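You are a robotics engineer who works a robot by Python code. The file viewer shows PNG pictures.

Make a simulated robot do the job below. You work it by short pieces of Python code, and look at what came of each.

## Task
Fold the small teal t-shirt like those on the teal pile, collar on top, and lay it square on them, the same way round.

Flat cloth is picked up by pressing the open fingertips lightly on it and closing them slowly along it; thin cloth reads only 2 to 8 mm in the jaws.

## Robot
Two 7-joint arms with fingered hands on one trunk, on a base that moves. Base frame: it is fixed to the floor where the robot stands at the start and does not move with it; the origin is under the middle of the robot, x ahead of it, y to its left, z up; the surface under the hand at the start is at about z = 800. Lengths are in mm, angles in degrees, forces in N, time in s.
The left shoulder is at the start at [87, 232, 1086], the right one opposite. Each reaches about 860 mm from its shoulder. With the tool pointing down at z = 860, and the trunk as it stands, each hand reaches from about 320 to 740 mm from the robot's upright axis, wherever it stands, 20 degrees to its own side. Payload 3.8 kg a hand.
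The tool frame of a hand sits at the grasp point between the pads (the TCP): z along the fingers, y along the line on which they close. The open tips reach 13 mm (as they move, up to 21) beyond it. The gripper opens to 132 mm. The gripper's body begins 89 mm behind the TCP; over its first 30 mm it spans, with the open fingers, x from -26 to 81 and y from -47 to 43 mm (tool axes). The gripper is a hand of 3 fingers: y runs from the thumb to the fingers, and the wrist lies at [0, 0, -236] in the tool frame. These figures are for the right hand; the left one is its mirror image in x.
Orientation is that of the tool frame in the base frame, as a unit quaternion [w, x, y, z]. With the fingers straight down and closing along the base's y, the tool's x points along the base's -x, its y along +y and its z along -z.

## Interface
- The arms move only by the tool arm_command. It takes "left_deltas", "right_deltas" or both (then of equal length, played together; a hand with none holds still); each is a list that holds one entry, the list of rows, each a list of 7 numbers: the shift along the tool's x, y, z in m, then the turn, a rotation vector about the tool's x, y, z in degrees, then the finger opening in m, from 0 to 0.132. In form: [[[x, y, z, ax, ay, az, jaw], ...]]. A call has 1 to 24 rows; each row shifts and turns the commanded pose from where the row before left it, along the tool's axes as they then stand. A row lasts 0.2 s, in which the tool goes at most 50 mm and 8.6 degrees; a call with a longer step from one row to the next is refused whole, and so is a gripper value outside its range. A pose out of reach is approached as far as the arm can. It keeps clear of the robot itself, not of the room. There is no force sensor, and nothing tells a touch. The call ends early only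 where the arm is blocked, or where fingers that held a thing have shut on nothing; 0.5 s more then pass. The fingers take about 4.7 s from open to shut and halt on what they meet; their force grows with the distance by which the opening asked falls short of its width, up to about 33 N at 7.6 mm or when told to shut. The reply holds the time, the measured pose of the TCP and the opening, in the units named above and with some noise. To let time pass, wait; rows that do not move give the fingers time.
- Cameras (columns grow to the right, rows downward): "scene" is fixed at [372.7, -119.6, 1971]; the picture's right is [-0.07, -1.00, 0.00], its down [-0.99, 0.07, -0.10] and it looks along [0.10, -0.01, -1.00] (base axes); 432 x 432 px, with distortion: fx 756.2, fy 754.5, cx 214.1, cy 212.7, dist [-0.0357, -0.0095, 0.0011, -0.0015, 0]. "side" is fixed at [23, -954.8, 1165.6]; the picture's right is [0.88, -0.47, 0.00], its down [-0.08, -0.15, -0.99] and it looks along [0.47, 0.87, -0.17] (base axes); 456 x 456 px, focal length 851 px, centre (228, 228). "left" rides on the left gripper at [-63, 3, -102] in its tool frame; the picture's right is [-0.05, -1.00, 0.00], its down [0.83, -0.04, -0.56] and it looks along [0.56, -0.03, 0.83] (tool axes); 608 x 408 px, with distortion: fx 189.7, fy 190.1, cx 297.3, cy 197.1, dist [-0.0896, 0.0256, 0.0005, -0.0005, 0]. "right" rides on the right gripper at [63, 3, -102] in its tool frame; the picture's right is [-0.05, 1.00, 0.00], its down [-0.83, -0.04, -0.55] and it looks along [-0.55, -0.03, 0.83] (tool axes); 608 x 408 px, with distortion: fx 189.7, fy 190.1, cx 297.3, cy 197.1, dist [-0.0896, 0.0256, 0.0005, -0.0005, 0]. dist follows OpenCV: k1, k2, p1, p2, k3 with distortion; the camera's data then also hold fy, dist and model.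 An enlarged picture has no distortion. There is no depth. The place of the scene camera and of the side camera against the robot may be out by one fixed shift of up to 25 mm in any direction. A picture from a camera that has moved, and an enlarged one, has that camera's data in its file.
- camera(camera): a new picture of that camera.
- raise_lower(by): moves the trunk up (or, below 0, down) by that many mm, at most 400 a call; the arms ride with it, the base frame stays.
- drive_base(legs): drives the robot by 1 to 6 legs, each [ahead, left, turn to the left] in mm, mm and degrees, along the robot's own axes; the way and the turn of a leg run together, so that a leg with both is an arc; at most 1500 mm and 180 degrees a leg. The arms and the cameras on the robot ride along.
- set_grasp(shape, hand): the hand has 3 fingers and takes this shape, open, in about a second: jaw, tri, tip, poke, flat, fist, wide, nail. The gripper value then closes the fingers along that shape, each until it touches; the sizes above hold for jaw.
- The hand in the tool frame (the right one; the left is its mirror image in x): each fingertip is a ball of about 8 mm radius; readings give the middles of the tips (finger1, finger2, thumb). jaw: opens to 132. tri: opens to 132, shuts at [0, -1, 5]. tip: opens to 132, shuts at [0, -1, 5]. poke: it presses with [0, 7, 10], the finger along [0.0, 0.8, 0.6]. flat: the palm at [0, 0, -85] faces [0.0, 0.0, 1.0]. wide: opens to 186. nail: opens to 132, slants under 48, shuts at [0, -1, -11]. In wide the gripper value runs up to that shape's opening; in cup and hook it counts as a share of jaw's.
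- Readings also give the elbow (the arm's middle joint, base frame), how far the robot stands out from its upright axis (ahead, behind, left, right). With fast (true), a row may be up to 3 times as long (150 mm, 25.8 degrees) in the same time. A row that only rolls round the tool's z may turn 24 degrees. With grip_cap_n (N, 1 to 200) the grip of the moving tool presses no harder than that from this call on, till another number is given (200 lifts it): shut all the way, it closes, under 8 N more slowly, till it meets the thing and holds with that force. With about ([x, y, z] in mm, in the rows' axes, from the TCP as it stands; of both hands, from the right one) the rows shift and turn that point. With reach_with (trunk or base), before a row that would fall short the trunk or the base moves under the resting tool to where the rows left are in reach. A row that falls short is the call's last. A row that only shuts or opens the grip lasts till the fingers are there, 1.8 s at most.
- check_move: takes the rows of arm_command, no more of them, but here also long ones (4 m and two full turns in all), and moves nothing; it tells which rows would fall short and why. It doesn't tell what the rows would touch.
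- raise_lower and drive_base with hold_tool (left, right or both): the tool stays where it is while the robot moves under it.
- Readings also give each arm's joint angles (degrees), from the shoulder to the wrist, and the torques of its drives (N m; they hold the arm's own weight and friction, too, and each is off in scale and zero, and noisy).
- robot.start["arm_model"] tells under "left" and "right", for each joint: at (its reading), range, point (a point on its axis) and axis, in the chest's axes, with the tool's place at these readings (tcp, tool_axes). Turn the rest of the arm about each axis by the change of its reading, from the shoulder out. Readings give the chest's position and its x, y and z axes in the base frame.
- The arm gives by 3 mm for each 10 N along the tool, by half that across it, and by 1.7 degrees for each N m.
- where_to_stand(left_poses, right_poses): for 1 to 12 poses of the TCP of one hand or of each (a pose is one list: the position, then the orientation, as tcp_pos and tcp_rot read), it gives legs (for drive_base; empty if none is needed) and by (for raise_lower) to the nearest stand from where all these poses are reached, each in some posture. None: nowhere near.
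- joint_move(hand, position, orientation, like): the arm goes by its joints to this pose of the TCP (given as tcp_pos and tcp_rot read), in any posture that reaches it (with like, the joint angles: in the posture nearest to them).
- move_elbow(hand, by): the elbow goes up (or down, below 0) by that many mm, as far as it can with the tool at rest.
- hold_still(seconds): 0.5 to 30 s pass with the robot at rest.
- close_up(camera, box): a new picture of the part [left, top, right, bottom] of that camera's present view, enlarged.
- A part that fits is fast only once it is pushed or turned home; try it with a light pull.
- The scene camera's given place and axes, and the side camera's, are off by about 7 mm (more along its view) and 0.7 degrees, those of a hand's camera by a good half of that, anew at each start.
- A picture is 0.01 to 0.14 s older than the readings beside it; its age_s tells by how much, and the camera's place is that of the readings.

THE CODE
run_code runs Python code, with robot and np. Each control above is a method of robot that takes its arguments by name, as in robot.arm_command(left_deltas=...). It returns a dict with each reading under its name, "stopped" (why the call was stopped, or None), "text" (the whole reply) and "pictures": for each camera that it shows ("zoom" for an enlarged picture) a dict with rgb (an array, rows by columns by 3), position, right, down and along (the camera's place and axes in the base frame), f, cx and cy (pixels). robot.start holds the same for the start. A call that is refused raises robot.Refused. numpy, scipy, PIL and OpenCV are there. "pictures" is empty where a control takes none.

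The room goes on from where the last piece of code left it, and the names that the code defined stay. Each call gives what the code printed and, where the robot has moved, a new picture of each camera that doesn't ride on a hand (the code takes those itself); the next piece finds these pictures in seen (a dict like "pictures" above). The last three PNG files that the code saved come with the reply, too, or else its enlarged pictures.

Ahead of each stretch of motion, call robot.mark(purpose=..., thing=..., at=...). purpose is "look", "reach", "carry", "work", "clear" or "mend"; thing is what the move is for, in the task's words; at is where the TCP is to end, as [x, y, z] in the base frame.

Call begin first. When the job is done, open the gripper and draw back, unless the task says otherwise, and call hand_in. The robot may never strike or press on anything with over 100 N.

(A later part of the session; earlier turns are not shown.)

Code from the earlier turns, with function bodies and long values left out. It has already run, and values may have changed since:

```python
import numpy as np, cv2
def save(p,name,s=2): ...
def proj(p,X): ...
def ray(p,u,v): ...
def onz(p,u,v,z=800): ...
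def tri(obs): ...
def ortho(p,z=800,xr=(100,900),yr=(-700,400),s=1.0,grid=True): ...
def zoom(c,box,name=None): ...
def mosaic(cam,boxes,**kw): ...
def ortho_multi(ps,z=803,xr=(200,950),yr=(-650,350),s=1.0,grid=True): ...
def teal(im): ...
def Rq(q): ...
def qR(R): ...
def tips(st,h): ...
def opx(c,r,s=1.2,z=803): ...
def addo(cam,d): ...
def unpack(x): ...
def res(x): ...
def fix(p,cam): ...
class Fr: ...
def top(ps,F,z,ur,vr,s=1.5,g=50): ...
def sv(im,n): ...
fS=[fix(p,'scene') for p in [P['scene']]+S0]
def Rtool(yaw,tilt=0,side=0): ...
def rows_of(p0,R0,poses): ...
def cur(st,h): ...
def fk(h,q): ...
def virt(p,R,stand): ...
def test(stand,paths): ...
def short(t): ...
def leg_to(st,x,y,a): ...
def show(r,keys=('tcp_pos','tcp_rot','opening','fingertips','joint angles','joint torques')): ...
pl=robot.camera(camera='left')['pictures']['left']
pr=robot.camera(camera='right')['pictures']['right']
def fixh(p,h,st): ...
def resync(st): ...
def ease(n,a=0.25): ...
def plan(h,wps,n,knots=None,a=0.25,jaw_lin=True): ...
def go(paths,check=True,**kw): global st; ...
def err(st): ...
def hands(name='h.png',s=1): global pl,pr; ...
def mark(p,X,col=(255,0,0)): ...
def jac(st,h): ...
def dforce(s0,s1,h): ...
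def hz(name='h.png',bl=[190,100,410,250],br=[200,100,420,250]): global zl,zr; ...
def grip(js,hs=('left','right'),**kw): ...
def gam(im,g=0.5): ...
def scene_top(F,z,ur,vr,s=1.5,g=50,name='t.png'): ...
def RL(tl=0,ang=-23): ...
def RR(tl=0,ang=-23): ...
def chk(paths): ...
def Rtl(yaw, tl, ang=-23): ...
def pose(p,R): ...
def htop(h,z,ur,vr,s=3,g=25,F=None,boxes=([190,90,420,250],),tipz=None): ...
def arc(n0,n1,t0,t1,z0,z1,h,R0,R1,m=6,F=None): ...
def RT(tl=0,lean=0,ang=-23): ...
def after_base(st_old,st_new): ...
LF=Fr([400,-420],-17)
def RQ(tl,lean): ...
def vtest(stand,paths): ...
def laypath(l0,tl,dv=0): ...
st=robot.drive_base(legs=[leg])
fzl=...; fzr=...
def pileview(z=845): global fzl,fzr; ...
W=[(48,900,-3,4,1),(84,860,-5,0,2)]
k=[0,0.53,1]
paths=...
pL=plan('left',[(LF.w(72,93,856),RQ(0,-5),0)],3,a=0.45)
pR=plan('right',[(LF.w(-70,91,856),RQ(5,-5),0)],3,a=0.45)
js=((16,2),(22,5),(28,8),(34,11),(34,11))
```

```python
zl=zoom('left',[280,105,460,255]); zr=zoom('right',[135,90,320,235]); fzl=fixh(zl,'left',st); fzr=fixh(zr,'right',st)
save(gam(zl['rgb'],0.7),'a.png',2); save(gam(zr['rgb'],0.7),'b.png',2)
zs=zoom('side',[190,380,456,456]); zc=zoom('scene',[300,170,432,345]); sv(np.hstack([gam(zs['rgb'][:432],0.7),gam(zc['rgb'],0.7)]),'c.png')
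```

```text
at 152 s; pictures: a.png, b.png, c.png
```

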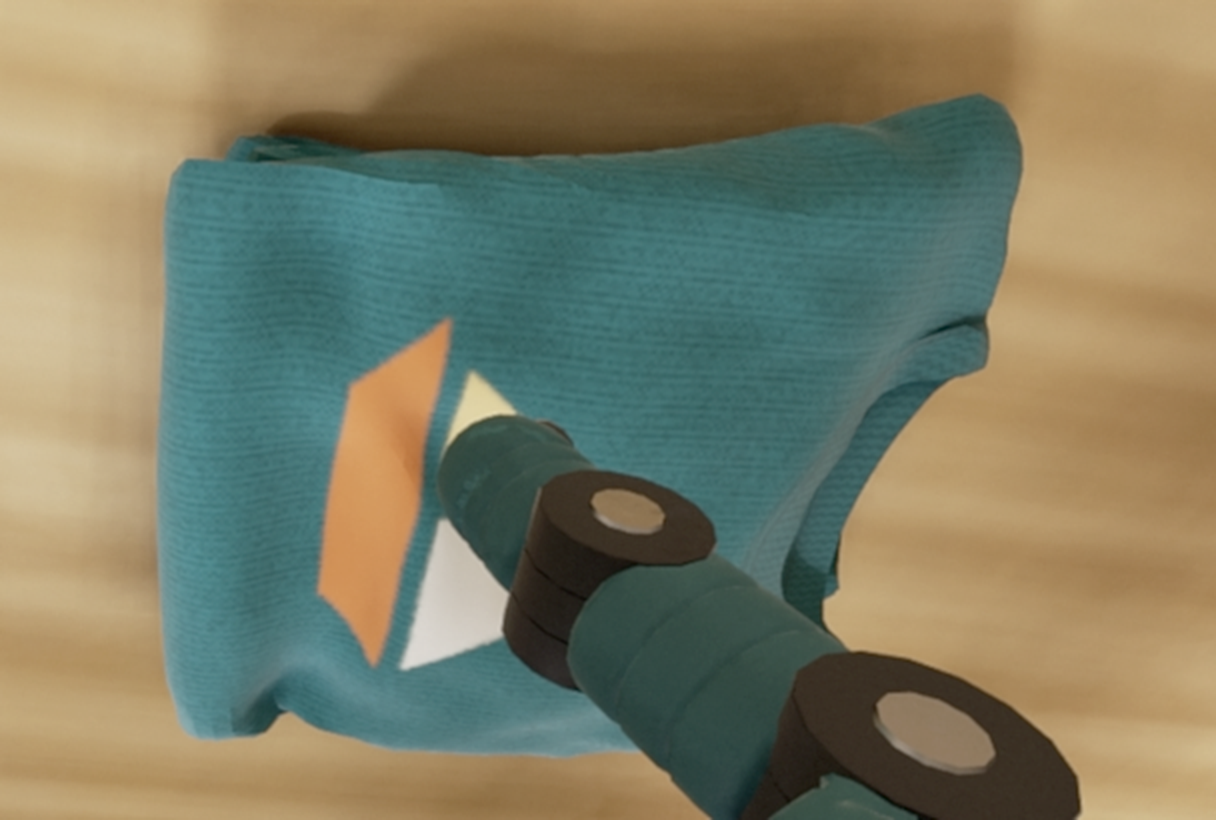

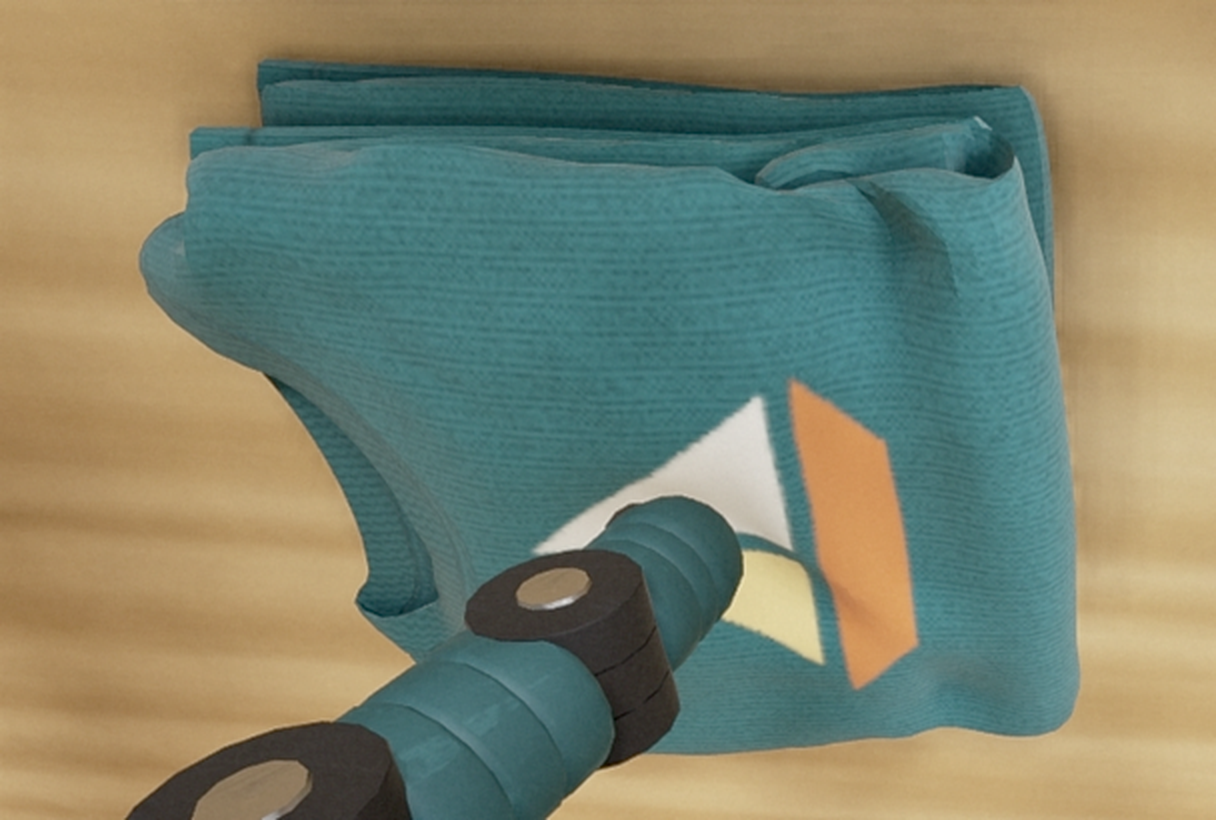

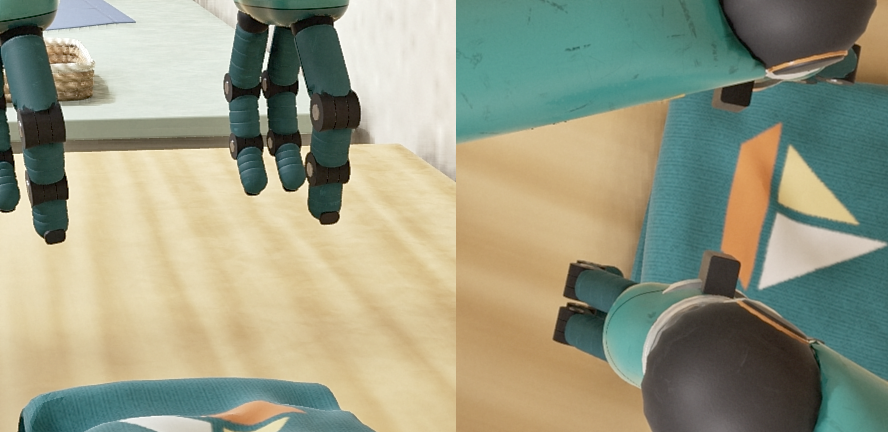

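```python
fc=fix(zc,'scene')
for n_,o in (('hull far',[(fzl,451/2,319/2),(fzr,856/2,688/2)]),('hull near',[(fzl,375/2,665/2),(fzr,791/2,379/2)]),('hull bot far',[(fzl,351/2,386/2),(fzr,918/2,643/2)]),('white near',[(fzl,400/2,669/2),(fzr,761/2,397/2)]),('yellow far',[(fzl,472/2,371/2),(fzr,823/2,663/2)]),('white apex',[(fc,887-456,245),(fzr,533/2,552/2)]),('hull near sc',[(fc,752-456,290),(fzr,791/2,379/2)]),('collar far',[(fzl,985/2,368/2),(fzr,358/2,602/2)])):
    X_,e=tri(o); print(n_,LF.l(X_).round(1),e)
```

```text
hull far [ 57.6  48.  864.7] [np.float64(3.1), np.float64(3.1)]
hull near [-45.2  50.4 868.4] [np.float64(2.7), np.float64(2.7)]
hull bot far [ 39.5  68.9 864.7] [np.float64(2.7), np.float64(2.7)]
white near [-43.1  44.2 872.4] [np.float64(2.5), np.float64(2.5)]
yellow far [ 45.5  40.8 866.5] [np.float64(3.0), np.float64(3.0)]
white apex [-5.000e-01 -2.390e+01  8.704e+02] [np.float64(0.9), np.float64(0.9)]
hull near sc [-43.4  49.2 863.6] [np.float64(2.5), np.float64(2.5)]
collar far [  42.  -111.5  841.6] [np.float64(3.8), np.float64(3.8)]
at 152 s; pictures: none, as the robot has not moved
```

```python
LT=[zoom('left',[a,b,a+70,b+47]) for a in (285,335,385) for b in (115,150,185,215)]
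RT_=[zoom('right',[a,b,a+70,b+47]) for a in (135,190,245) for b in (95,130,165,195)]
fLT=[fixh(p,'left',st) for p in LT]; fRT=[fixh(p,'right',st) for p in RT_]
# rays along the outline in each view: where they pass the far/near edge gives the side heights
for uv in ((400,745),(520,755),(620,750),(220,738)):
    d=ray(fzl,uv[0]/2,uv[1]/2); o=fzl['position']; pts=LF.l(o+np.outer(np.linspace(200,400,201),d))
    print('L horizon',[pts[np.argmin(abs(pts[:,0]-u))].round().tolist() for u in (-50,-65,-80)])
for uv in ((660,752),(780,748),(930,728),(1030,735)):
    d=ray(fzr,uv[0]/2,uv[1]/2); o=fzr['position']; pts=LF.l(o+np.outer(np.linspace(200,400,201),d))
    print('R horizon',[pts[np.argmin(abs(pts[:,0]-u))].round().tolist() for u in (55,70,85)])
sv(np.hstack([gam(top(fLT,LF,865,(-120,130),(-140,130),s=2.4,g=25),0.7),gam(top(fRT,LF,865,(-120,130),(-140,130),s=2.4,g=25),0.7)]),'a.png')
```

```text
L horizon [[-50.0, 46.0, 896.0], [-65.0, 40.0, 881.0], [-80.0, 34.0, 866.0]]
L horizon [[-50.0, 14.0, 899.0], [-65.0, 6.0, 884.0], [-80.0, -3.0, 870.0]]
L horizon [[-50.0, -14.0, 897.0], [-65.0, -25.0, 882.0], [-80.0, -36.0, 867.0]]
L horizon [[-50.0, 94.0, 893.0], [-65.0, 92.0, 878.0], [-80.0, 90.0, 864.0]]
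R horizon [[55.0, 0.0, 890.0], [70.0, -8.0, 877.0], [85.0, -16.0, 864.0]]
R horizon [[55.0, 34.0, 889.0], [70.0, 28.0, 876.0], [85.0, 22.0, 863.0]]
R horizon [[55.0, 75.0, 882.0], [70.0, 72.0, 868.0], [85.0, 69.0, 854.0]]
R horizon [[55.0, 103.0, 885.0], [70.0, 102.0, 872.0], [85.0, 101.0, 858.0]]
at 152 s; pictures: a.png
```

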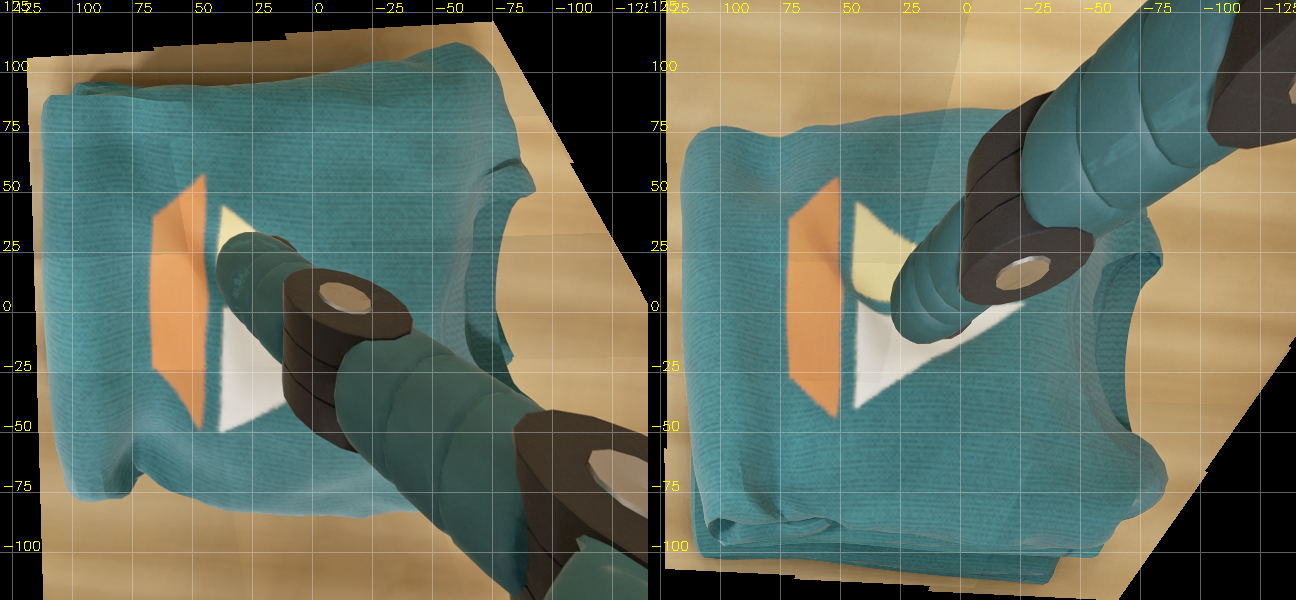

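```python
robot.mark(purpose='clear',thing='folded small teal t-shirt',at=[float(a) for a in LF.w(-30,-130,1010)])
paths={'left':plan('left',[(LF.w(10,290,1020),RT(0,0,-30),132)],13,a=0.3),'right':plan('right',[(LF.w(-30,-130,1010),RT(0,0,-22),132)],13,a=0.3)}
if go(paths):
    err(st); hands()
    zr=zoom('right',[215,85,480,290]); fzr=fixh(zr,'right',st); save(gam(zr['rgb'],0.7),'a.png',2)
    sv(gam(top([fixh(pr,'right',st),fzr],LF,850,(-140,140),(-160,150),s=3,g=25),0.75),'b.png')
```

```text
left err [-0.7 -0.6  0. ] [0.3 0.1 0.1] open 132.0 tipz [1014.4 1014.8 1015.9] tq [14.42, -2.22, 7.28, -2.85, -0.14, -0.09, -0.02]
right err [-0.8 -0.6 -0.2] [-0. -0.  0.] open 132.0 tipz [1004.8 1004.  1004.9] tq [16.22, 3.77, 6.52, -2.19, -0.21, -0.06, 0.26]
at 155 s; pictures: scene, side, h.png, a.png, b.png
```

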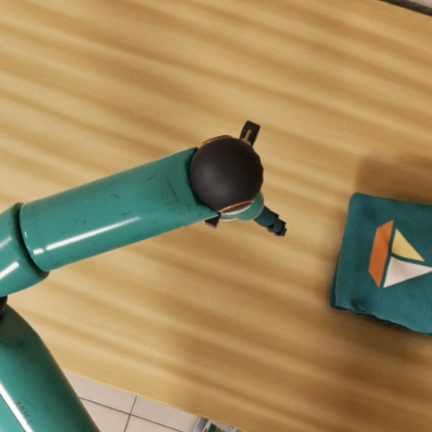

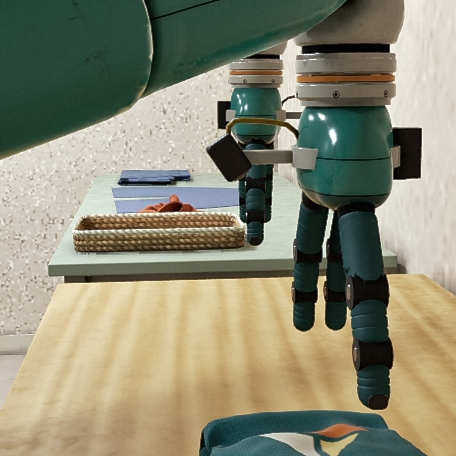

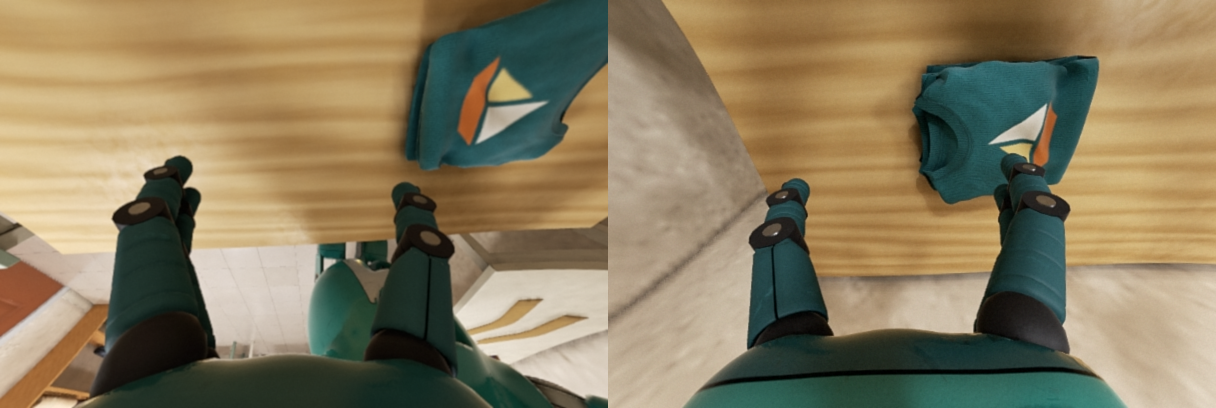

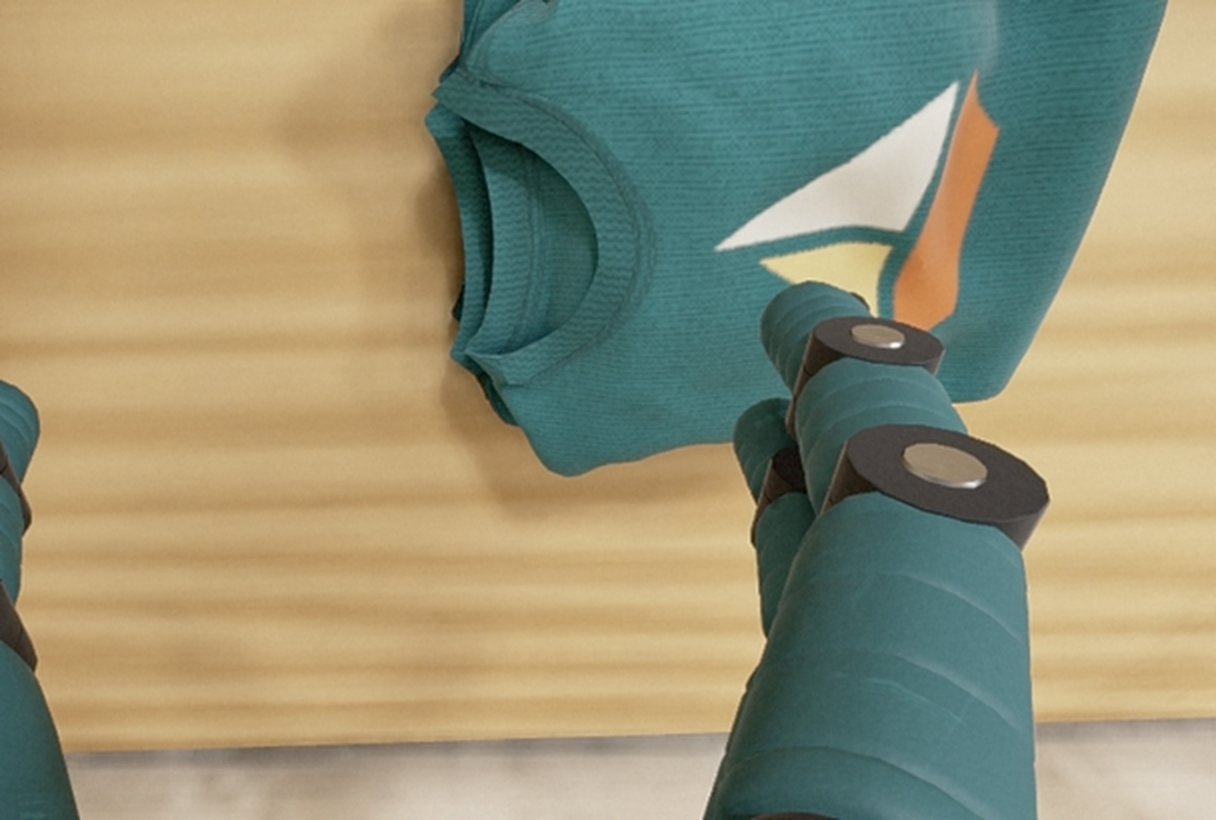

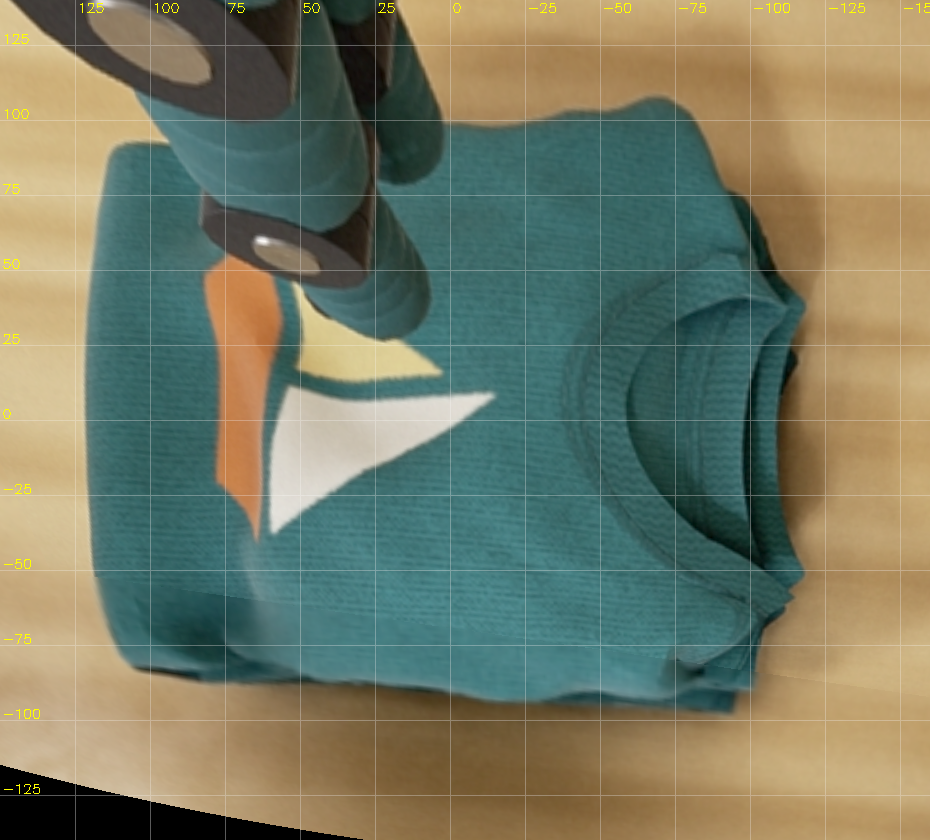

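```python
now=[robot.camera(camera='scene')['pictures']['scene'],zoom('scene',[300,180,432,345])]
a=top(fS,LF,820,(-140,140),(-60,150),s=2.5,g=25); b=top([fix(p,'scene') for p in now],LF,820,(-140,140),(-60,150),s=2.5,g=25)
zr=zoom('right',[290,40,510,215]); sv(gam(np.hstack([a,b]),0.75),'a.png'); sv(gam(zr['rgb'],0.75),'b.png')
```

```text
at 155 s; pictures: a.png, b.png
```

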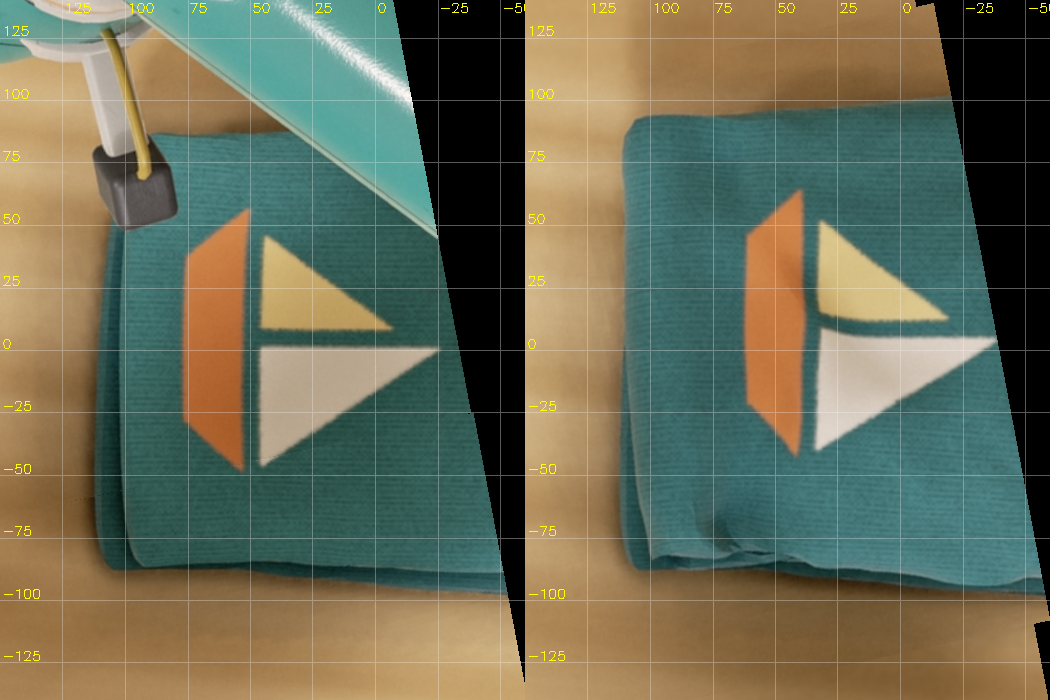

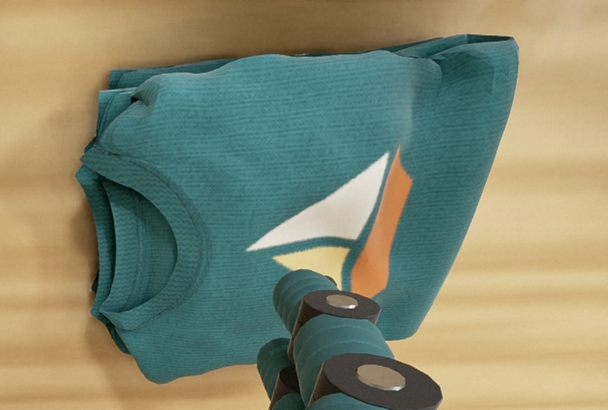

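Request:
hand_in()

```text
Handed in.
```

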